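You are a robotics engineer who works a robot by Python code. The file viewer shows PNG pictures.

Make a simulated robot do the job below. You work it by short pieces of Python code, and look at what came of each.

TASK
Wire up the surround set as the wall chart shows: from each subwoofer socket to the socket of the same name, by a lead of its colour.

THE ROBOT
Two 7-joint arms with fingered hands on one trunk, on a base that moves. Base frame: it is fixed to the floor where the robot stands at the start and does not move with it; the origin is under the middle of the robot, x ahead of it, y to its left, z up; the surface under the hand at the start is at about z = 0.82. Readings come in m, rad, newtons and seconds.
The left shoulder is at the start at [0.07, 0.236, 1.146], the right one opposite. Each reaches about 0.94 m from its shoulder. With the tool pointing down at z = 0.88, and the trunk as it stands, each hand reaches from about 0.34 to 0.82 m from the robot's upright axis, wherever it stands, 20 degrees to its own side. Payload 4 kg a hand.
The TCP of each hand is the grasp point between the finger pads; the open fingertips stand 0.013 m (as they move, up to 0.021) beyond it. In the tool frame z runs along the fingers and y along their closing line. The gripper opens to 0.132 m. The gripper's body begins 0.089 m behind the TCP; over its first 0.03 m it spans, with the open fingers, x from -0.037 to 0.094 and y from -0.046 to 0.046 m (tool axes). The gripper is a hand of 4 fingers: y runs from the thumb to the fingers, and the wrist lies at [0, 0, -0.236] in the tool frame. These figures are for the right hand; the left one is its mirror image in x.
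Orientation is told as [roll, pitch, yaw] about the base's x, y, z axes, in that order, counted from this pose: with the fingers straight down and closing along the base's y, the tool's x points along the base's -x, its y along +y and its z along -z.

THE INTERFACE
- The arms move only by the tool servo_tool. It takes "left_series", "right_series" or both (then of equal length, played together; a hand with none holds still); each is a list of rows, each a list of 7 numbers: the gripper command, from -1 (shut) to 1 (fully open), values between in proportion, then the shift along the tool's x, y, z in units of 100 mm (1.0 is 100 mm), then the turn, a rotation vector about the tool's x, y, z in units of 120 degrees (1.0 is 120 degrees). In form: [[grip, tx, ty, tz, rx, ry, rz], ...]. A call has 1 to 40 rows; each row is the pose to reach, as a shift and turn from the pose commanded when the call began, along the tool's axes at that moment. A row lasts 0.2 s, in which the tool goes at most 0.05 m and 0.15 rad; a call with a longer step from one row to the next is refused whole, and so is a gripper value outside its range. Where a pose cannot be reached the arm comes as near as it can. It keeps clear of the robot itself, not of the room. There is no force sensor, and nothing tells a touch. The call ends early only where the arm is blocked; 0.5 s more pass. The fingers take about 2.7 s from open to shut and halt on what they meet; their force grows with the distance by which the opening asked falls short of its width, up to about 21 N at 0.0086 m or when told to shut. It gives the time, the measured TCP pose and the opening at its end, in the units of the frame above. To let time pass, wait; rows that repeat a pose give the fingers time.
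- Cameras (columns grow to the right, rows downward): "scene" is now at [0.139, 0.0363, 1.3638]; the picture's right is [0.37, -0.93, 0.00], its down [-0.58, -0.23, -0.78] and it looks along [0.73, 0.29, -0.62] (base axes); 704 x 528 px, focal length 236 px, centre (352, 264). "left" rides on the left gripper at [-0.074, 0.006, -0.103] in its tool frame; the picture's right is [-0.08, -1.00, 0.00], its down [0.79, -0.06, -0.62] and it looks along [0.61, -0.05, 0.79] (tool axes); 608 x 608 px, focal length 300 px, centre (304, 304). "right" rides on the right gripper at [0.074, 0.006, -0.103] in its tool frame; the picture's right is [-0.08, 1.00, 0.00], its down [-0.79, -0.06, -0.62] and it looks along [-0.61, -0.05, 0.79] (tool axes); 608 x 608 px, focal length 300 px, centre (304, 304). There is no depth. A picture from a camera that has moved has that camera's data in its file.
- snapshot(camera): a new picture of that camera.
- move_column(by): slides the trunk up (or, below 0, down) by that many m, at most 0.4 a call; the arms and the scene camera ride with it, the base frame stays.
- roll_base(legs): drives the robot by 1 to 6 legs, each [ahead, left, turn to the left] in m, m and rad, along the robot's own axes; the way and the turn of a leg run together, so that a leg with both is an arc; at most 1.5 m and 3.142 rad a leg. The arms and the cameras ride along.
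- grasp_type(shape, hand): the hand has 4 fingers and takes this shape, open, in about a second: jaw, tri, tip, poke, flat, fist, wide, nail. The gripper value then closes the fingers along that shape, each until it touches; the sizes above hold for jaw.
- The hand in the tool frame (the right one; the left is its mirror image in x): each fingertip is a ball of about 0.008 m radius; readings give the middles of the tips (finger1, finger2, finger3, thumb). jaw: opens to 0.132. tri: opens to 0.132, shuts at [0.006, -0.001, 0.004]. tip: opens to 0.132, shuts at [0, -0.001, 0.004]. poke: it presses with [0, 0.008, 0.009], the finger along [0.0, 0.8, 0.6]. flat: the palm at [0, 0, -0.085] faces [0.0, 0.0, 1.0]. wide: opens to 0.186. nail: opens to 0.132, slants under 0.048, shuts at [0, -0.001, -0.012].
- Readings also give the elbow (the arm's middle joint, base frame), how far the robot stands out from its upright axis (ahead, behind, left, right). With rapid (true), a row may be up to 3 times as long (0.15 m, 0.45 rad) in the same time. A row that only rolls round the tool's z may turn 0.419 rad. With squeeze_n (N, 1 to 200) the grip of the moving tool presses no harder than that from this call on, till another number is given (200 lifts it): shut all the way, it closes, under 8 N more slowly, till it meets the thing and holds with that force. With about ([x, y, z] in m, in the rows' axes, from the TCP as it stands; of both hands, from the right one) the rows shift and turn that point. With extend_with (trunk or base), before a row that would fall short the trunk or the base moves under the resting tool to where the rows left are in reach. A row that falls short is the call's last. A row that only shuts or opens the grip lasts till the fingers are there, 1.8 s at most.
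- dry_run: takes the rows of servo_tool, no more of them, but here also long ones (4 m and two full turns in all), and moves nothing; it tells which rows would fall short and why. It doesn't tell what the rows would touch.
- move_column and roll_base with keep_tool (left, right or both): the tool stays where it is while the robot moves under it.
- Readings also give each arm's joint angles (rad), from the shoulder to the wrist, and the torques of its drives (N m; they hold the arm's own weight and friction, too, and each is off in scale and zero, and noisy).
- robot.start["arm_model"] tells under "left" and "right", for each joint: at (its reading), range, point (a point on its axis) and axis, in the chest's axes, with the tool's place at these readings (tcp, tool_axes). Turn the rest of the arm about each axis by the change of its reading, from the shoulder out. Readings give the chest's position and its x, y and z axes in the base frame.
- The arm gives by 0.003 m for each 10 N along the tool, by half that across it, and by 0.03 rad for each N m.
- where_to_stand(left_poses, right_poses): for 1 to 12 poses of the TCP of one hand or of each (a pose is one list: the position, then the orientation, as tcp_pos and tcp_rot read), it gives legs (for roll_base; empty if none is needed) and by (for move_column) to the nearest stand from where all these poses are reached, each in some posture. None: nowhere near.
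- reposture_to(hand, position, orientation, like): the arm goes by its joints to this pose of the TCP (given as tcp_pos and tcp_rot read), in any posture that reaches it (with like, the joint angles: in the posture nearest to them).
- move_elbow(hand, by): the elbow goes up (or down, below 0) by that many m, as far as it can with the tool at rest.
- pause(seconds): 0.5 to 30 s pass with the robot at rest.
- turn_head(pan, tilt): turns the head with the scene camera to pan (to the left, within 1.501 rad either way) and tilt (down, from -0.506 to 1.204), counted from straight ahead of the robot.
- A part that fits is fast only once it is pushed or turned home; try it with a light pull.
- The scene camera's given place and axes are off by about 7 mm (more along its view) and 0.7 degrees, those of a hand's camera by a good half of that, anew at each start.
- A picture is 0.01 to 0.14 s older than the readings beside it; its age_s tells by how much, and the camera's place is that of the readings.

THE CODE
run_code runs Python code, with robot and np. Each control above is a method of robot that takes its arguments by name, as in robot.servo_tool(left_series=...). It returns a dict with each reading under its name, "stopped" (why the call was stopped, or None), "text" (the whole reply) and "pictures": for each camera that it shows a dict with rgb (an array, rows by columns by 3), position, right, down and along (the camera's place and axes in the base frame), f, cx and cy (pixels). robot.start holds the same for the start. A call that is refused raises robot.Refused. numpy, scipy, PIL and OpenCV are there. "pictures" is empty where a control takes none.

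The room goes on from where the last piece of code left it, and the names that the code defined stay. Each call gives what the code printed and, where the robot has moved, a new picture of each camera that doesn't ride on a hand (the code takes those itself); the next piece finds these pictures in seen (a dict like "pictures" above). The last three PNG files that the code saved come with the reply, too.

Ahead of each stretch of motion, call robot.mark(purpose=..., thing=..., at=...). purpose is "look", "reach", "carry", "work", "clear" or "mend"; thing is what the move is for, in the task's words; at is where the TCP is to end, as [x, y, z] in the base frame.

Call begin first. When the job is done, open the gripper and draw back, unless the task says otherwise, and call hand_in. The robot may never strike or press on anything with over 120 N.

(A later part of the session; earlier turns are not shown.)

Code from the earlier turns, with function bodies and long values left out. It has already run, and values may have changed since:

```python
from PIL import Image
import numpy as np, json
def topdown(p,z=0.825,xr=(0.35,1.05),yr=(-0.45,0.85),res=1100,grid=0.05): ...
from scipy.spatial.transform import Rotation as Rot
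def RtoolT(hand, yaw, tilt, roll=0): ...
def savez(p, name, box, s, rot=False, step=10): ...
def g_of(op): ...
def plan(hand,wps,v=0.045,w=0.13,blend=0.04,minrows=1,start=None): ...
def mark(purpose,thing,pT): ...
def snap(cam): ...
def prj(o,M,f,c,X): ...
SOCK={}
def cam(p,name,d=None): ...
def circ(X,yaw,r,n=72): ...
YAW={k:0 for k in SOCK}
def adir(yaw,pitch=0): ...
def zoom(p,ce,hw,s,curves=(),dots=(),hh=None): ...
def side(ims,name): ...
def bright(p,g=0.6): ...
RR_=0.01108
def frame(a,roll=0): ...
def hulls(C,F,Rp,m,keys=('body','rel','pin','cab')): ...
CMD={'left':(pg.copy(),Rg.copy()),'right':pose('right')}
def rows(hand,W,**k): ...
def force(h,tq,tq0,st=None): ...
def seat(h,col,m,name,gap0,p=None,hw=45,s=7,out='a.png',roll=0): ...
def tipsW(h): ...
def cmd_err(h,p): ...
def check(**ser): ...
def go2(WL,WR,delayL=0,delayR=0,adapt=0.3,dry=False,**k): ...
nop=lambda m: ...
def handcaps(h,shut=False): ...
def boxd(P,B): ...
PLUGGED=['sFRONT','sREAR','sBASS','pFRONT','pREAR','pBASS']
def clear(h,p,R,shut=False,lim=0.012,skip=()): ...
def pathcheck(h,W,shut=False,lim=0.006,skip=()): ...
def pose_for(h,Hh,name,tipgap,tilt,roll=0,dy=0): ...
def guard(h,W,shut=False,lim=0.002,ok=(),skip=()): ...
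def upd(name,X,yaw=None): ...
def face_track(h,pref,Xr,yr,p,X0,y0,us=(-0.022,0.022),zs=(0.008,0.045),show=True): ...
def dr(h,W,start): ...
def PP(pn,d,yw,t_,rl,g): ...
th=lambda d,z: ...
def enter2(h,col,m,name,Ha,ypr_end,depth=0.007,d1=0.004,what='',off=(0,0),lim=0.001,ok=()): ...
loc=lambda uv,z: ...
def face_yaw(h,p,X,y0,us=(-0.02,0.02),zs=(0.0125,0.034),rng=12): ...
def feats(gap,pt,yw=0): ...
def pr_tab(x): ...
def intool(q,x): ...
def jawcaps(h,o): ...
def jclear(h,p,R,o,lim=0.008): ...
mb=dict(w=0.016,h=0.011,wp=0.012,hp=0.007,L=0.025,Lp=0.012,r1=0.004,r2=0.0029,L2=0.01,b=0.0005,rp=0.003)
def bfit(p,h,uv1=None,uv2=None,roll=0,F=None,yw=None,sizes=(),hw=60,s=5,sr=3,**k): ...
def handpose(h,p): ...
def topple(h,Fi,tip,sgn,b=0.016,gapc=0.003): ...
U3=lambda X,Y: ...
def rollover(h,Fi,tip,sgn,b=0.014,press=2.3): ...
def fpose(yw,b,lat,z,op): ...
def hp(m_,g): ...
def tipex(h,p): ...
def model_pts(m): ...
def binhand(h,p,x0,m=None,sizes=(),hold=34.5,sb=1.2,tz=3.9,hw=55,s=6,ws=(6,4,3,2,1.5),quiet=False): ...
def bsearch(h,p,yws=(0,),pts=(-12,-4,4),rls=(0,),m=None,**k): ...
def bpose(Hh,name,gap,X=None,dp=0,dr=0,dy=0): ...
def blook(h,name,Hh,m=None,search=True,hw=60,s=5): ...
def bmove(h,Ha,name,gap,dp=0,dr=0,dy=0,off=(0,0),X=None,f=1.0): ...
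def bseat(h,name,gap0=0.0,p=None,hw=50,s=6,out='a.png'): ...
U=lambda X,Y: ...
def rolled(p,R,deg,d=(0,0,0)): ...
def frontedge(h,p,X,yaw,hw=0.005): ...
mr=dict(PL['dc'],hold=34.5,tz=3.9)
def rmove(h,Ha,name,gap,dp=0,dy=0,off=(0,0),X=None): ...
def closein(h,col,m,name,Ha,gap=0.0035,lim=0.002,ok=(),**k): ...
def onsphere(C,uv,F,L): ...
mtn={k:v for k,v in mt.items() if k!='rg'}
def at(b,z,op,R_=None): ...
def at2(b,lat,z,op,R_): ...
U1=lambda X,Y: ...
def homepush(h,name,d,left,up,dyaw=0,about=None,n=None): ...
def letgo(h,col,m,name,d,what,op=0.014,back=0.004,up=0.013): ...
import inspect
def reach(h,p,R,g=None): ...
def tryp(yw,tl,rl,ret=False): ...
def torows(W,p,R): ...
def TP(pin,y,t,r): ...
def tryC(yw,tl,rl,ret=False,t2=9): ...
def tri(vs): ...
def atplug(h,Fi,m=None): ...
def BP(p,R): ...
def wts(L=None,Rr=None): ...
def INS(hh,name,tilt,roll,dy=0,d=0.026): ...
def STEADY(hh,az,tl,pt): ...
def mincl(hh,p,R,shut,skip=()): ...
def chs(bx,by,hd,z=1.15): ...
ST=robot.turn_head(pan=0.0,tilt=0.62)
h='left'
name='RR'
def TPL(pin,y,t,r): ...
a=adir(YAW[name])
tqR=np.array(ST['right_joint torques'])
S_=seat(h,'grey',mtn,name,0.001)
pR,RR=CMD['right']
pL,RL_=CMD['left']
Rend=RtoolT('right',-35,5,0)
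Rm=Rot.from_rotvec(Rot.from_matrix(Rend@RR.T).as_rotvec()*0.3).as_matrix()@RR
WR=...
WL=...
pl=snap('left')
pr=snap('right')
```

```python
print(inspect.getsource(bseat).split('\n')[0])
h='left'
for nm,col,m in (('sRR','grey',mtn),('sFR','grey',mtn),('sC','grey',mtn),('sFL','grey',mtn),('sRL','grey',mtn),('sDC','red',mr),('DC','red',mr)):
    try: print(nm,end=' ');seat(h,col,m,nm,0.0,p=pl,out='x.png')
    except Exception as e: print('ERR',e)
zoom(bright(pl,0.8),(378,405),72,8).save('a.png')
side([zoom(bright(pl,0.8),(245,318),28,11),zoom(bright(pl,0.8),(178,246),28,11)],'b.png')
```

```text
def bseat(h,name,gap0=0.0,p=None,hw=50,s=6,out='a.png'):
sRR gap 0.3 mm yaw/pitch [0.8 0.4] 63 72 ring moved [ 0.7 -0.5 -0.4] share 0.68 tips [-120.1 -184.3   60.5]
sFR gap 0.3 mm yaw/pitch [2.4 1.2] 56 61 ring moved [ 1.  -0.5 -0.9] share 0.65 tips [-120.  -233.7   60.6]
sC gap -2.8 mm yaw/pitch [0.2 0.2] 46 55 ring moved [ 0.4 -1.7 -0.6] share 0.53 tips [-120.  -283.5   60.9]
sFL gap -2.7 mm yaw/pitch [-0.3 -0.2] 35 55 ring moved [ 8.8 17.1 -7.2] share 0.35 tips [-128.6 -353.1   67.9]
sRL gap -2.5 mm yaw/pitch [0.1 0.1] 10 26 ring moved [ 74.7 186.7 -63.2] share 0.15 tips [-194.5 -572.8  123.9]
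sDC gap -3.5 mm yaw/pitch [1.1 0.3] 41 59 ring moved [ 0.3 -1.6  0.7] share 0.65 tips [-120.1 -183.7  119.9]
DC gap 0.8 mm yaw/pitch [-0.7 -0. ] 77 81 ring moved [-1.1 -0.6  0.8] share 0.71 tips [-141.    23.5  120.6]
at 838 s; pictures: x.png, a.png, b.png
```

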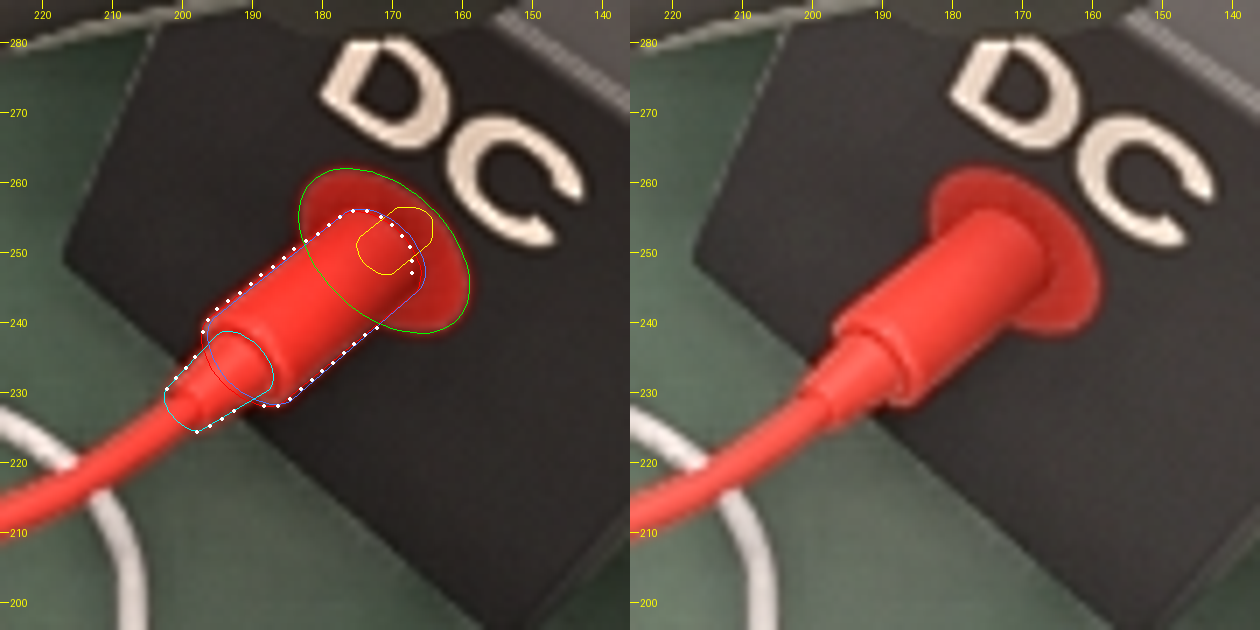

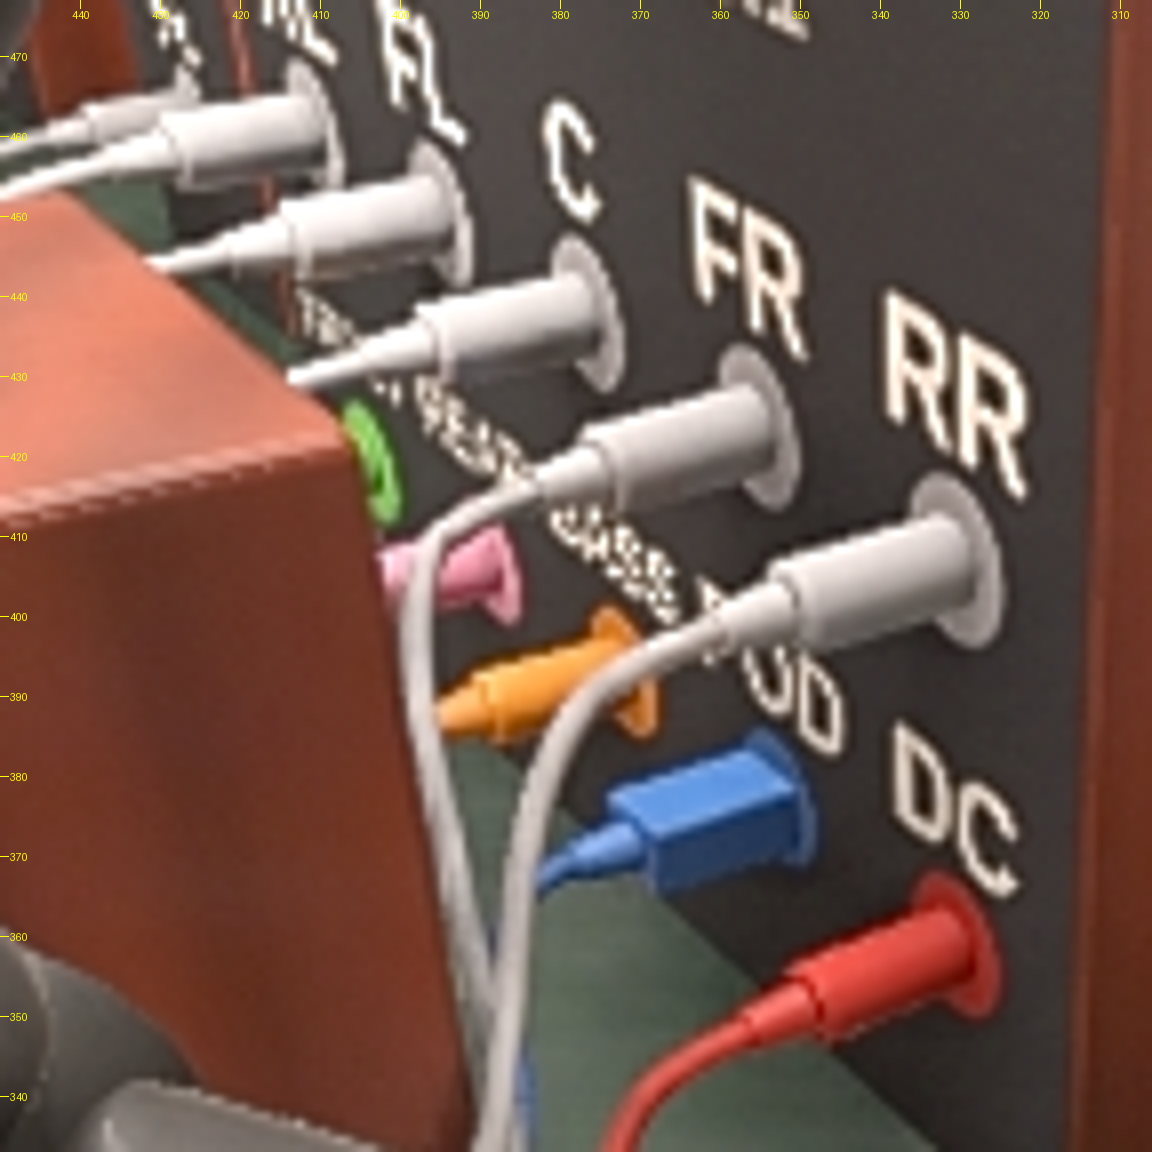

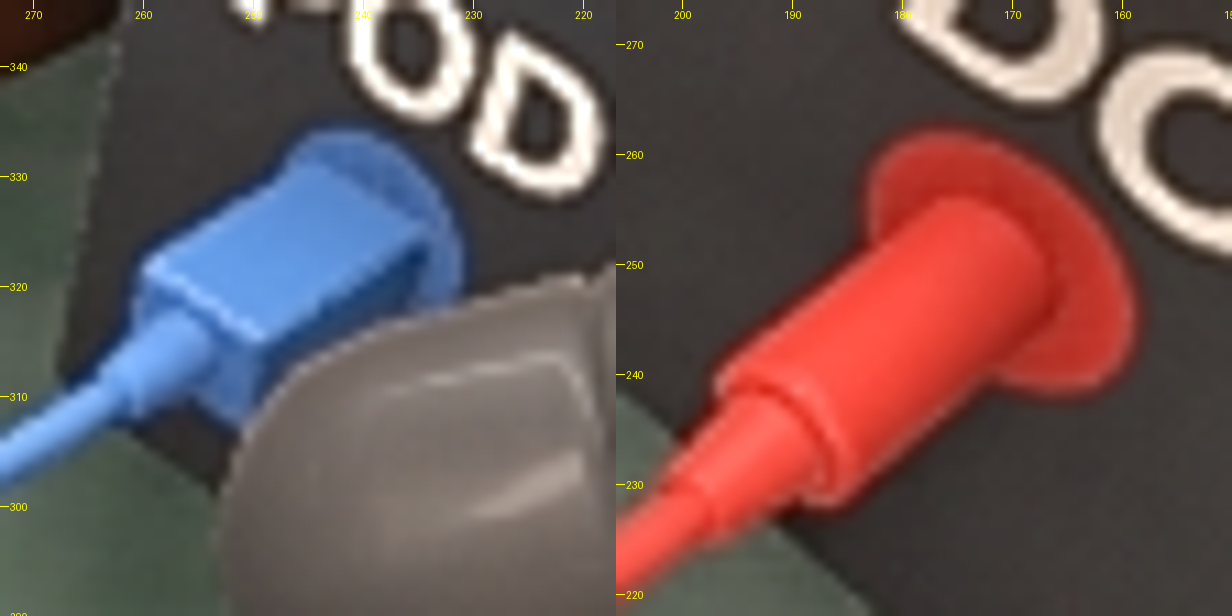

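```python
C=cam(pl,'left');cv=[];d0=np.array([0.0006,-0.0009,-0.0003])
mb_=[v for k,v in globals().items() if isinstance(v,dict) and 'w' in v and 'L' in v and k.startswith('m')];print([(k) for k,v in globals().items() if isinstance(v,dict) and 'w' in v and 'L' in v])
for nm,m in (('sRR',mtn),('sFR',mtn),('sC',mtn),('sFL',mtn),('sRL',mtn),('sDC',mr),('sBASS',mtn),('sPOD',mb_[-1])):
    S=SOCK[nm]+d0;HH=hulls(C,S,frame(adir(0)),m)
    for k in ('body','rel'): H0=HH[k][0];cv.append((np.r_[H0,H0[:1]],(0,255,255) if k=='rel' else (255,0,255)))
    rr=prj(*C,circ(S,0,RR_));cv.append((np.r_[rr,rr[:1]],(0,255,0)))
zoom(bright(pl,0.8),(378,405),68,9,cv).save('a.png')
```

```text
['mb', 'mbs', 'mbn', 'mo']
at 838 s; pictures: a.png
```

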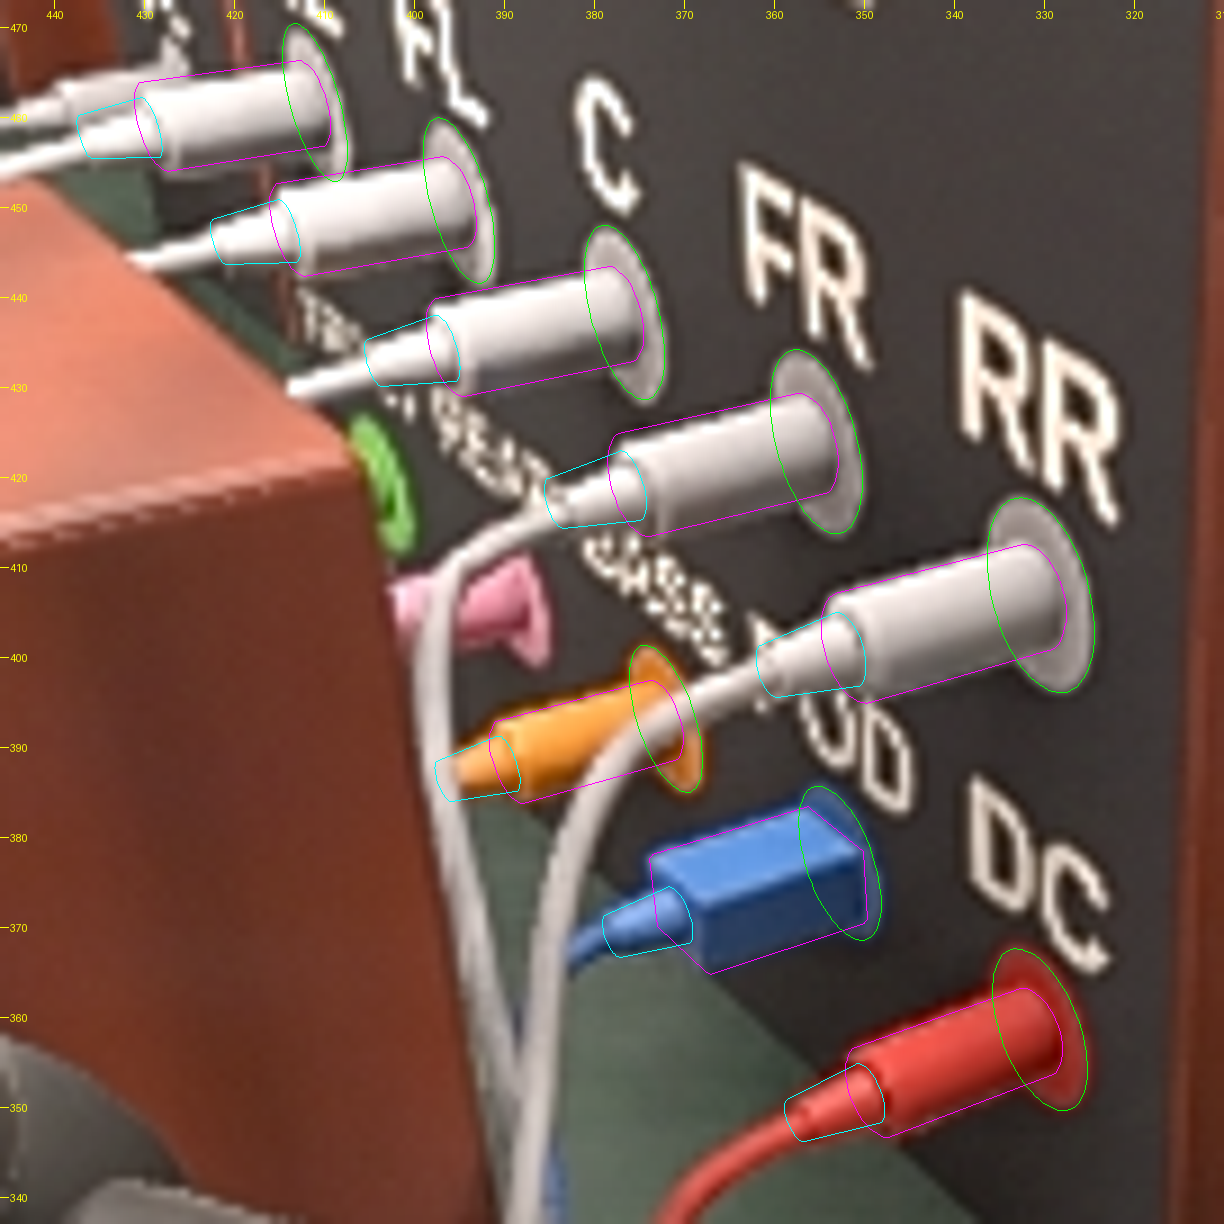

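```python
pL,RL_=CMD['left']
W=plan('left',[((0.68,-0.04,1.05),RtoolT('left',48,10,-2),0.2),((0.50,0.06,1.09),RtoolT('left',50,15,0),1.0)],start=CMD['left'],v=0.04,blend=0.03)
guard('left',W,False,0.01);check(left_series=torows(W,*CMD['left']));mark('clear','surround set',W[-1][0]);rows('left',W)
ps=snap('scene');pl=snap('left');p0=robot.start['pictures']['scene']
A=topdown(p0,xr=(0.40,1.1),yr=(-0.42,0.86),res=1100);B=topdown(ps,xr=(0.40,1.1),yr=(-0.42,0.86),res=1100)
o=Image.new('RGB',(A.width,A.height*2));o.paste(A,(0,0));o.paste(B,(0,A.height));o.save('a.png')
Image.fromarray(bright(pl,0.8)['rgb']).rotate(180).resize((1216,1216),Image.BICUBIC).save('b.png')
savez(ps,'c.png',(0,215,210,375),6)
```

```text
t 840.7 err [-0.8  0.7  1.1] [-0.14 -0.1  -0.07] open 0.1021 [ 0.0003  0.063   0.0067  0.     -0.0631  0.004 ] tq [ 9.89 -5.36  5.12 -6.2  -0.31 -0.11  0.  ]
at 841 s; pictures: scene, a.png, b.png, c.png
```

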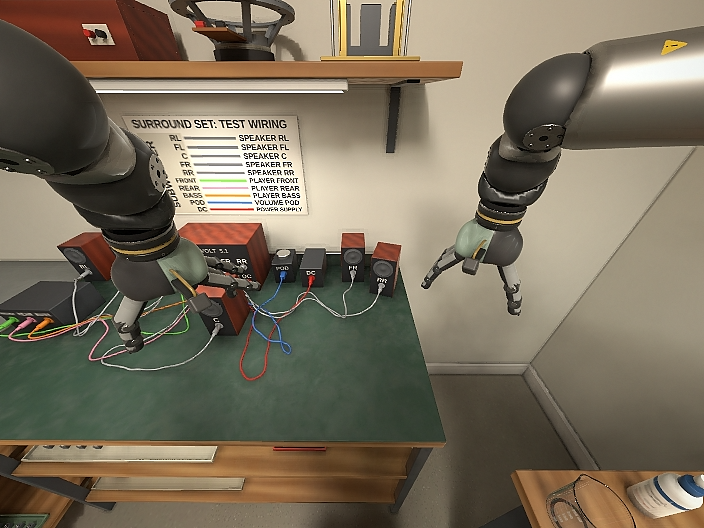

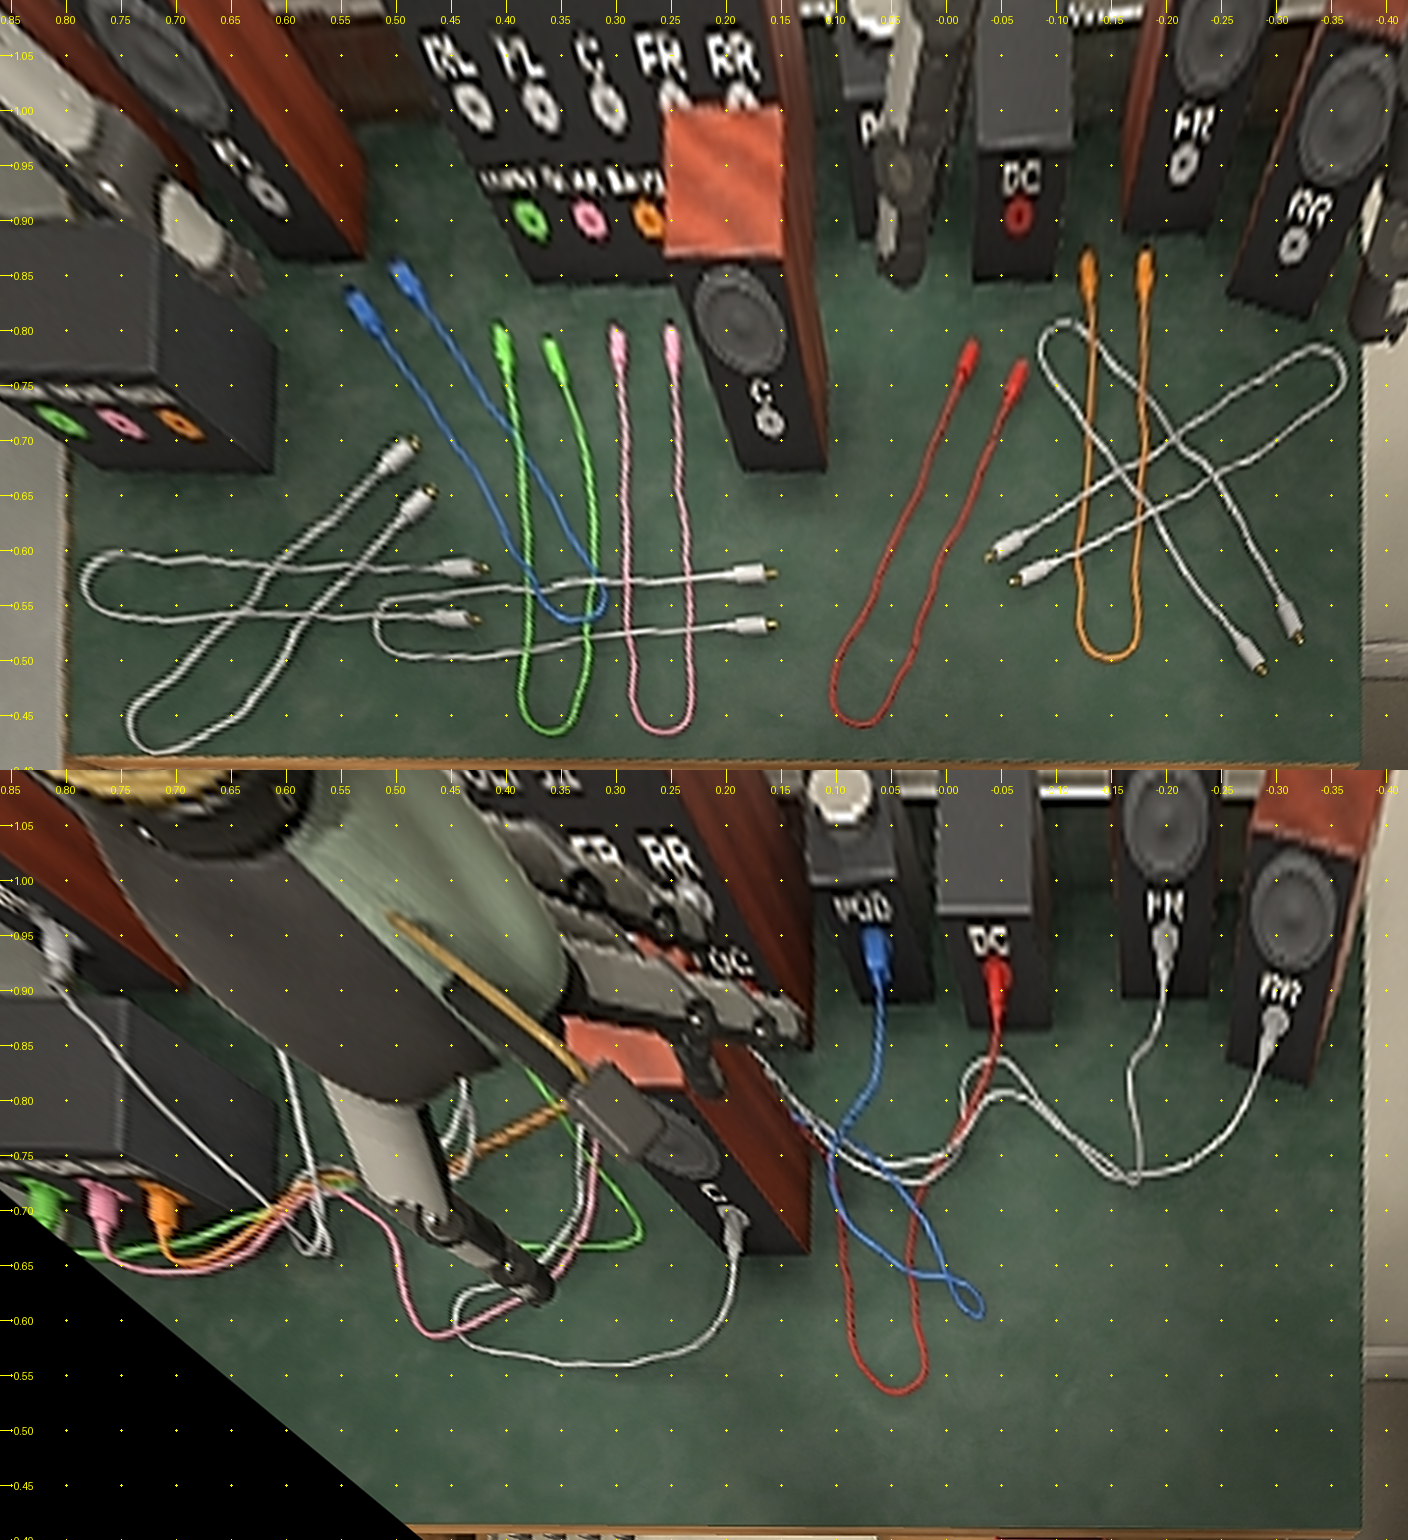

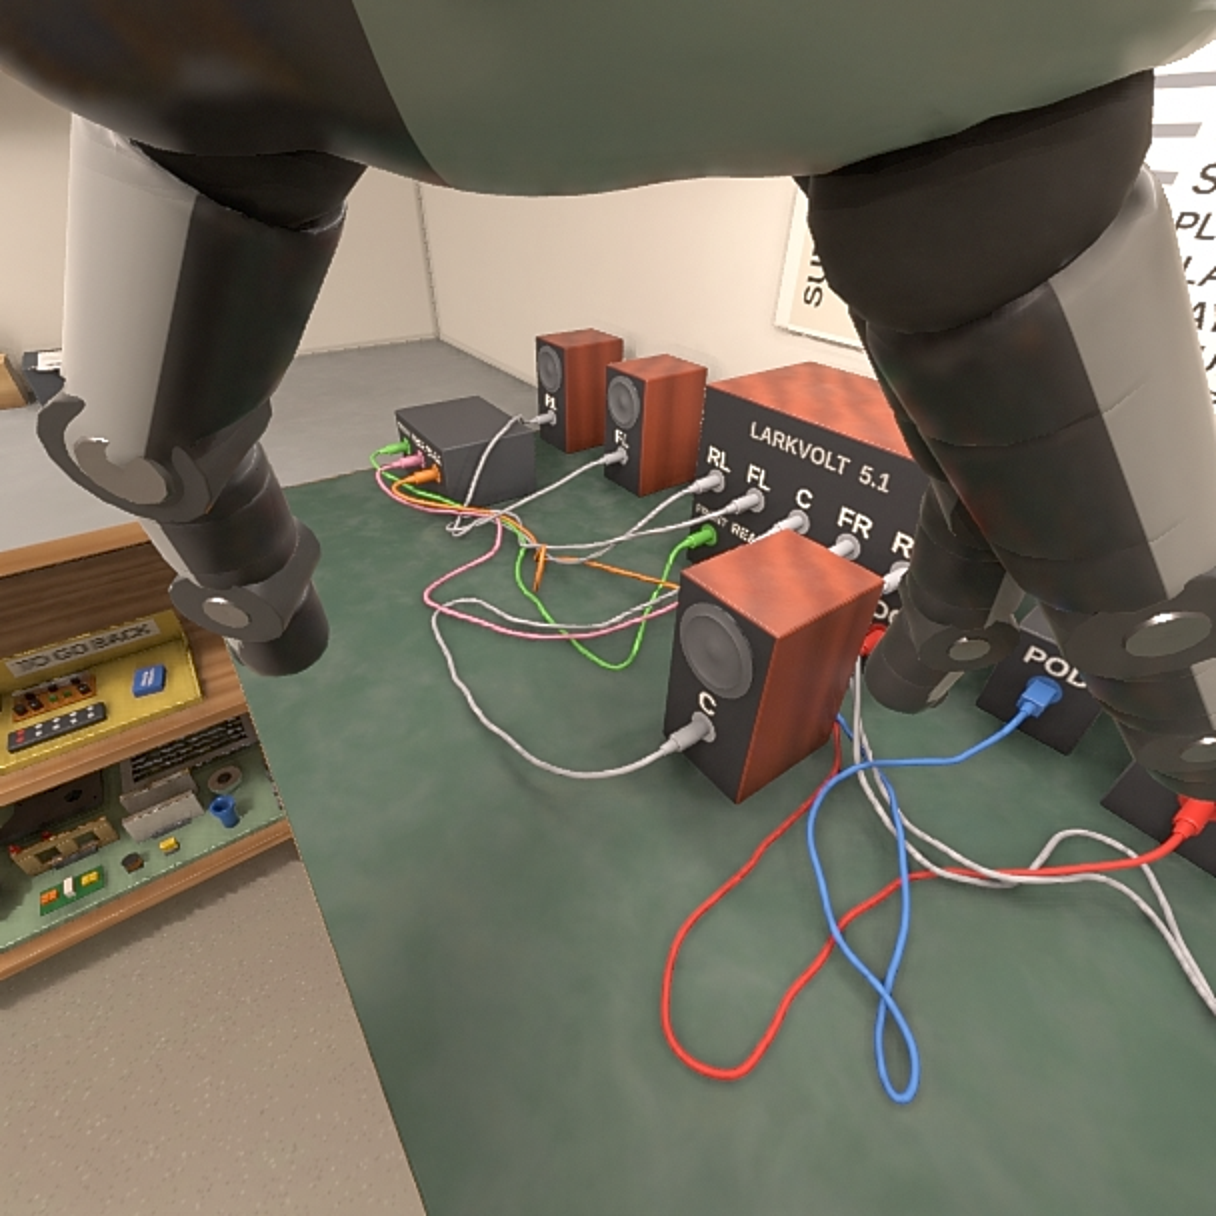

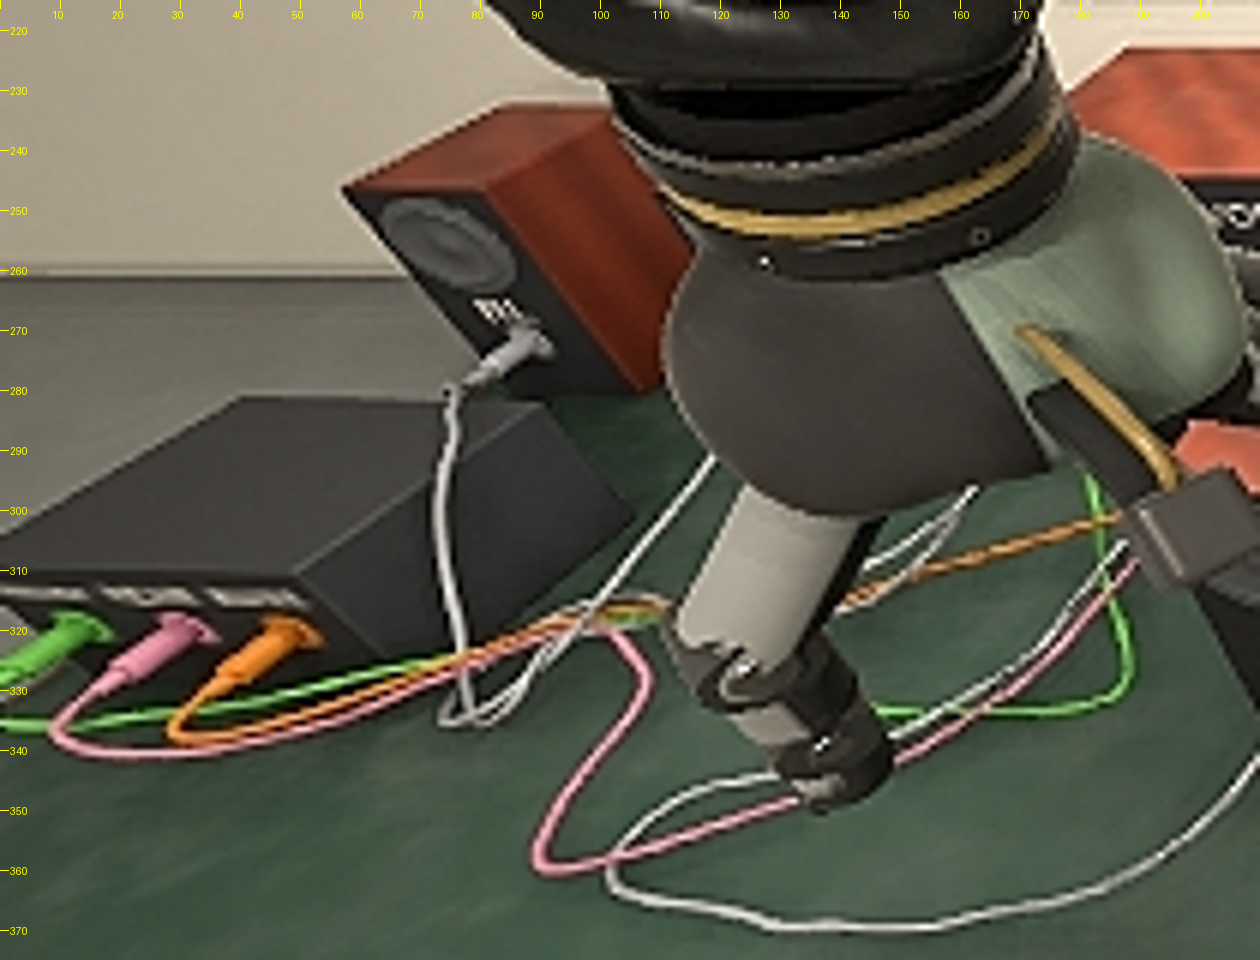

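```python
def ov(p,cn,names,ce_name,hw,s,rot):
    C=cam(p,cn);cv=[]
    for nm in names:
        m={'DC':mr,'POD':mb}.get(nm,mtn);HH=hulls(C,SOCK[nm],frame(adir(YAW[nm])),m)
        for k in ('body','rel'): H0=HH[k][0];cv.append((np.r_[H0,H0[:1]],(0,255,255) if k=='rel' else (255,0,255)))
        rr=prj(*C,circ(SOCK[nm],YAW[nm],RR_));cv.append((np.r_[rr,rr[:1]],(255,255,0)))
    im=zoom(bright(p,0.8),prj(*C,SOCK[ce_name]-adir(YAW[ce_name])*0.015)[0],hw,s,cv);return im.rotate(180) if rot else im
side([ov(pl,'left',['pFRONT','pREAR','pBASS'],'pREAR',22,14,False),ov(pl,'left',['RL','FL'],'FL',44,7,False)],'a.png')
side([ov(pl,'left',['sFRONT','sRL','sFL'],'sFRONT',36,8,False),ov(pl,'left',['C'],'C',24,12,False)],'b.png')
side([ov(ps,'scene',['FR','RR'],'FR',38,9,True),ov(ps,'scene',['POD','DC'],'DC',38,9,True)],'c.png')
r=robot.snapshot(camera='scene');print(len(PLUGGED),r.get('left_opening'),r.get('right_opening'))
```

```text
20 None None
at 841 s; pictures: a.png, b.png, c.png
```

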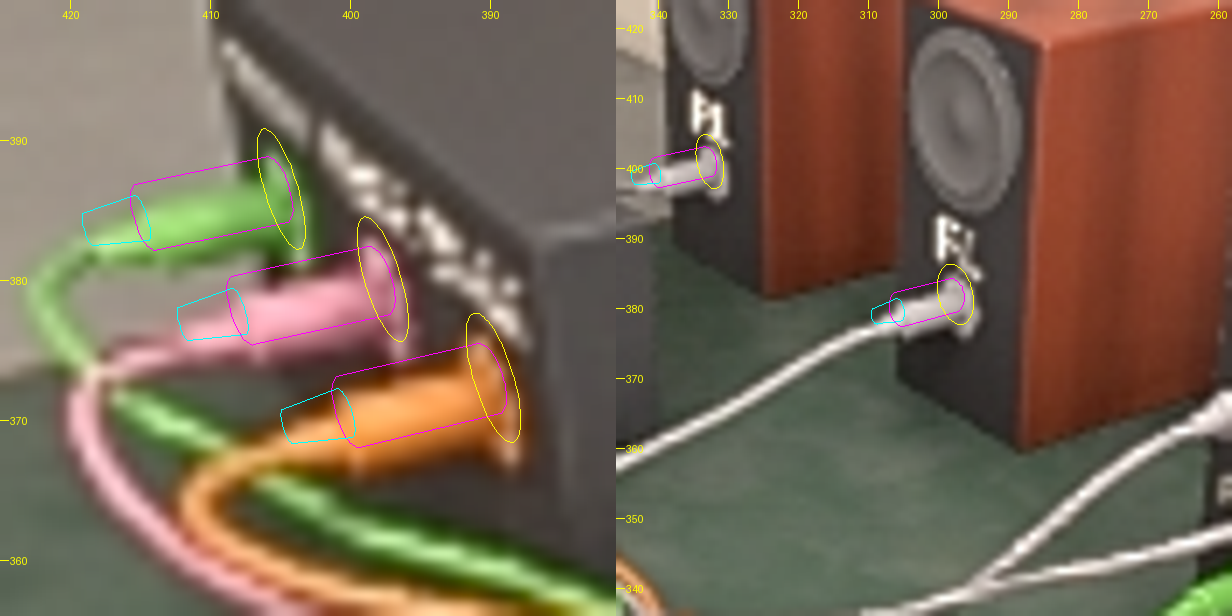

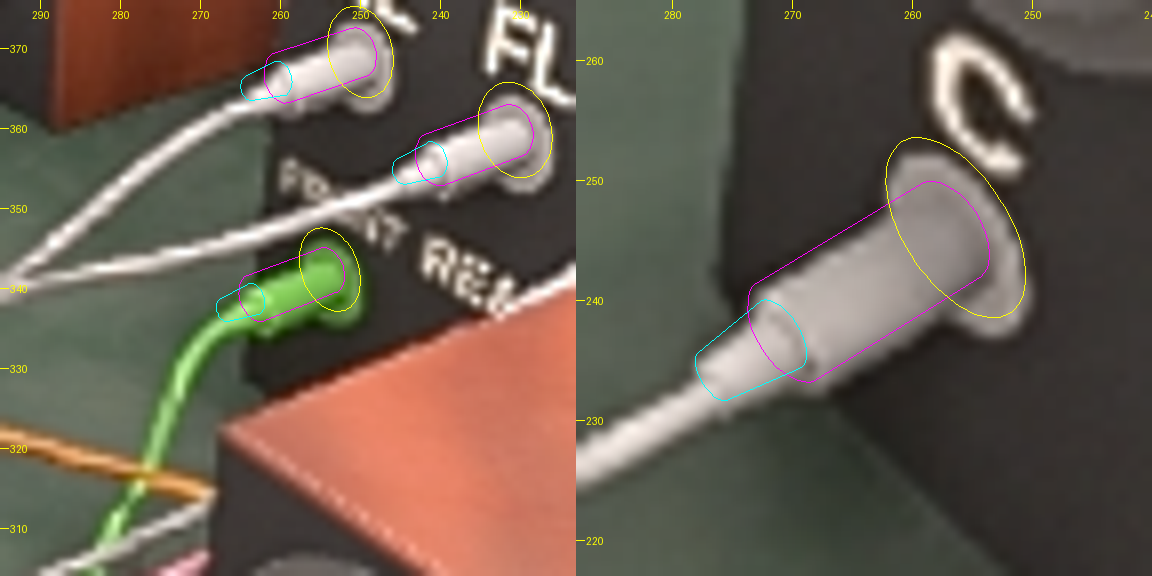

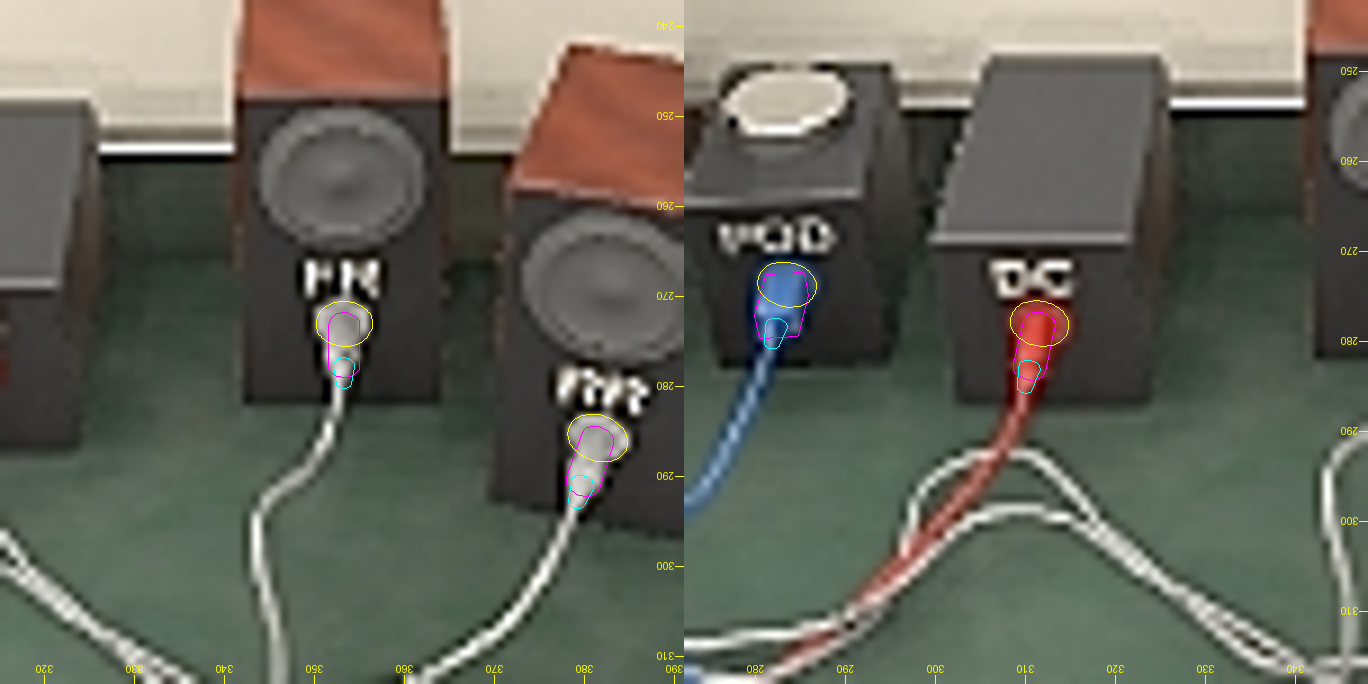

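Request:
hand_in()

```text
Handed in.
```

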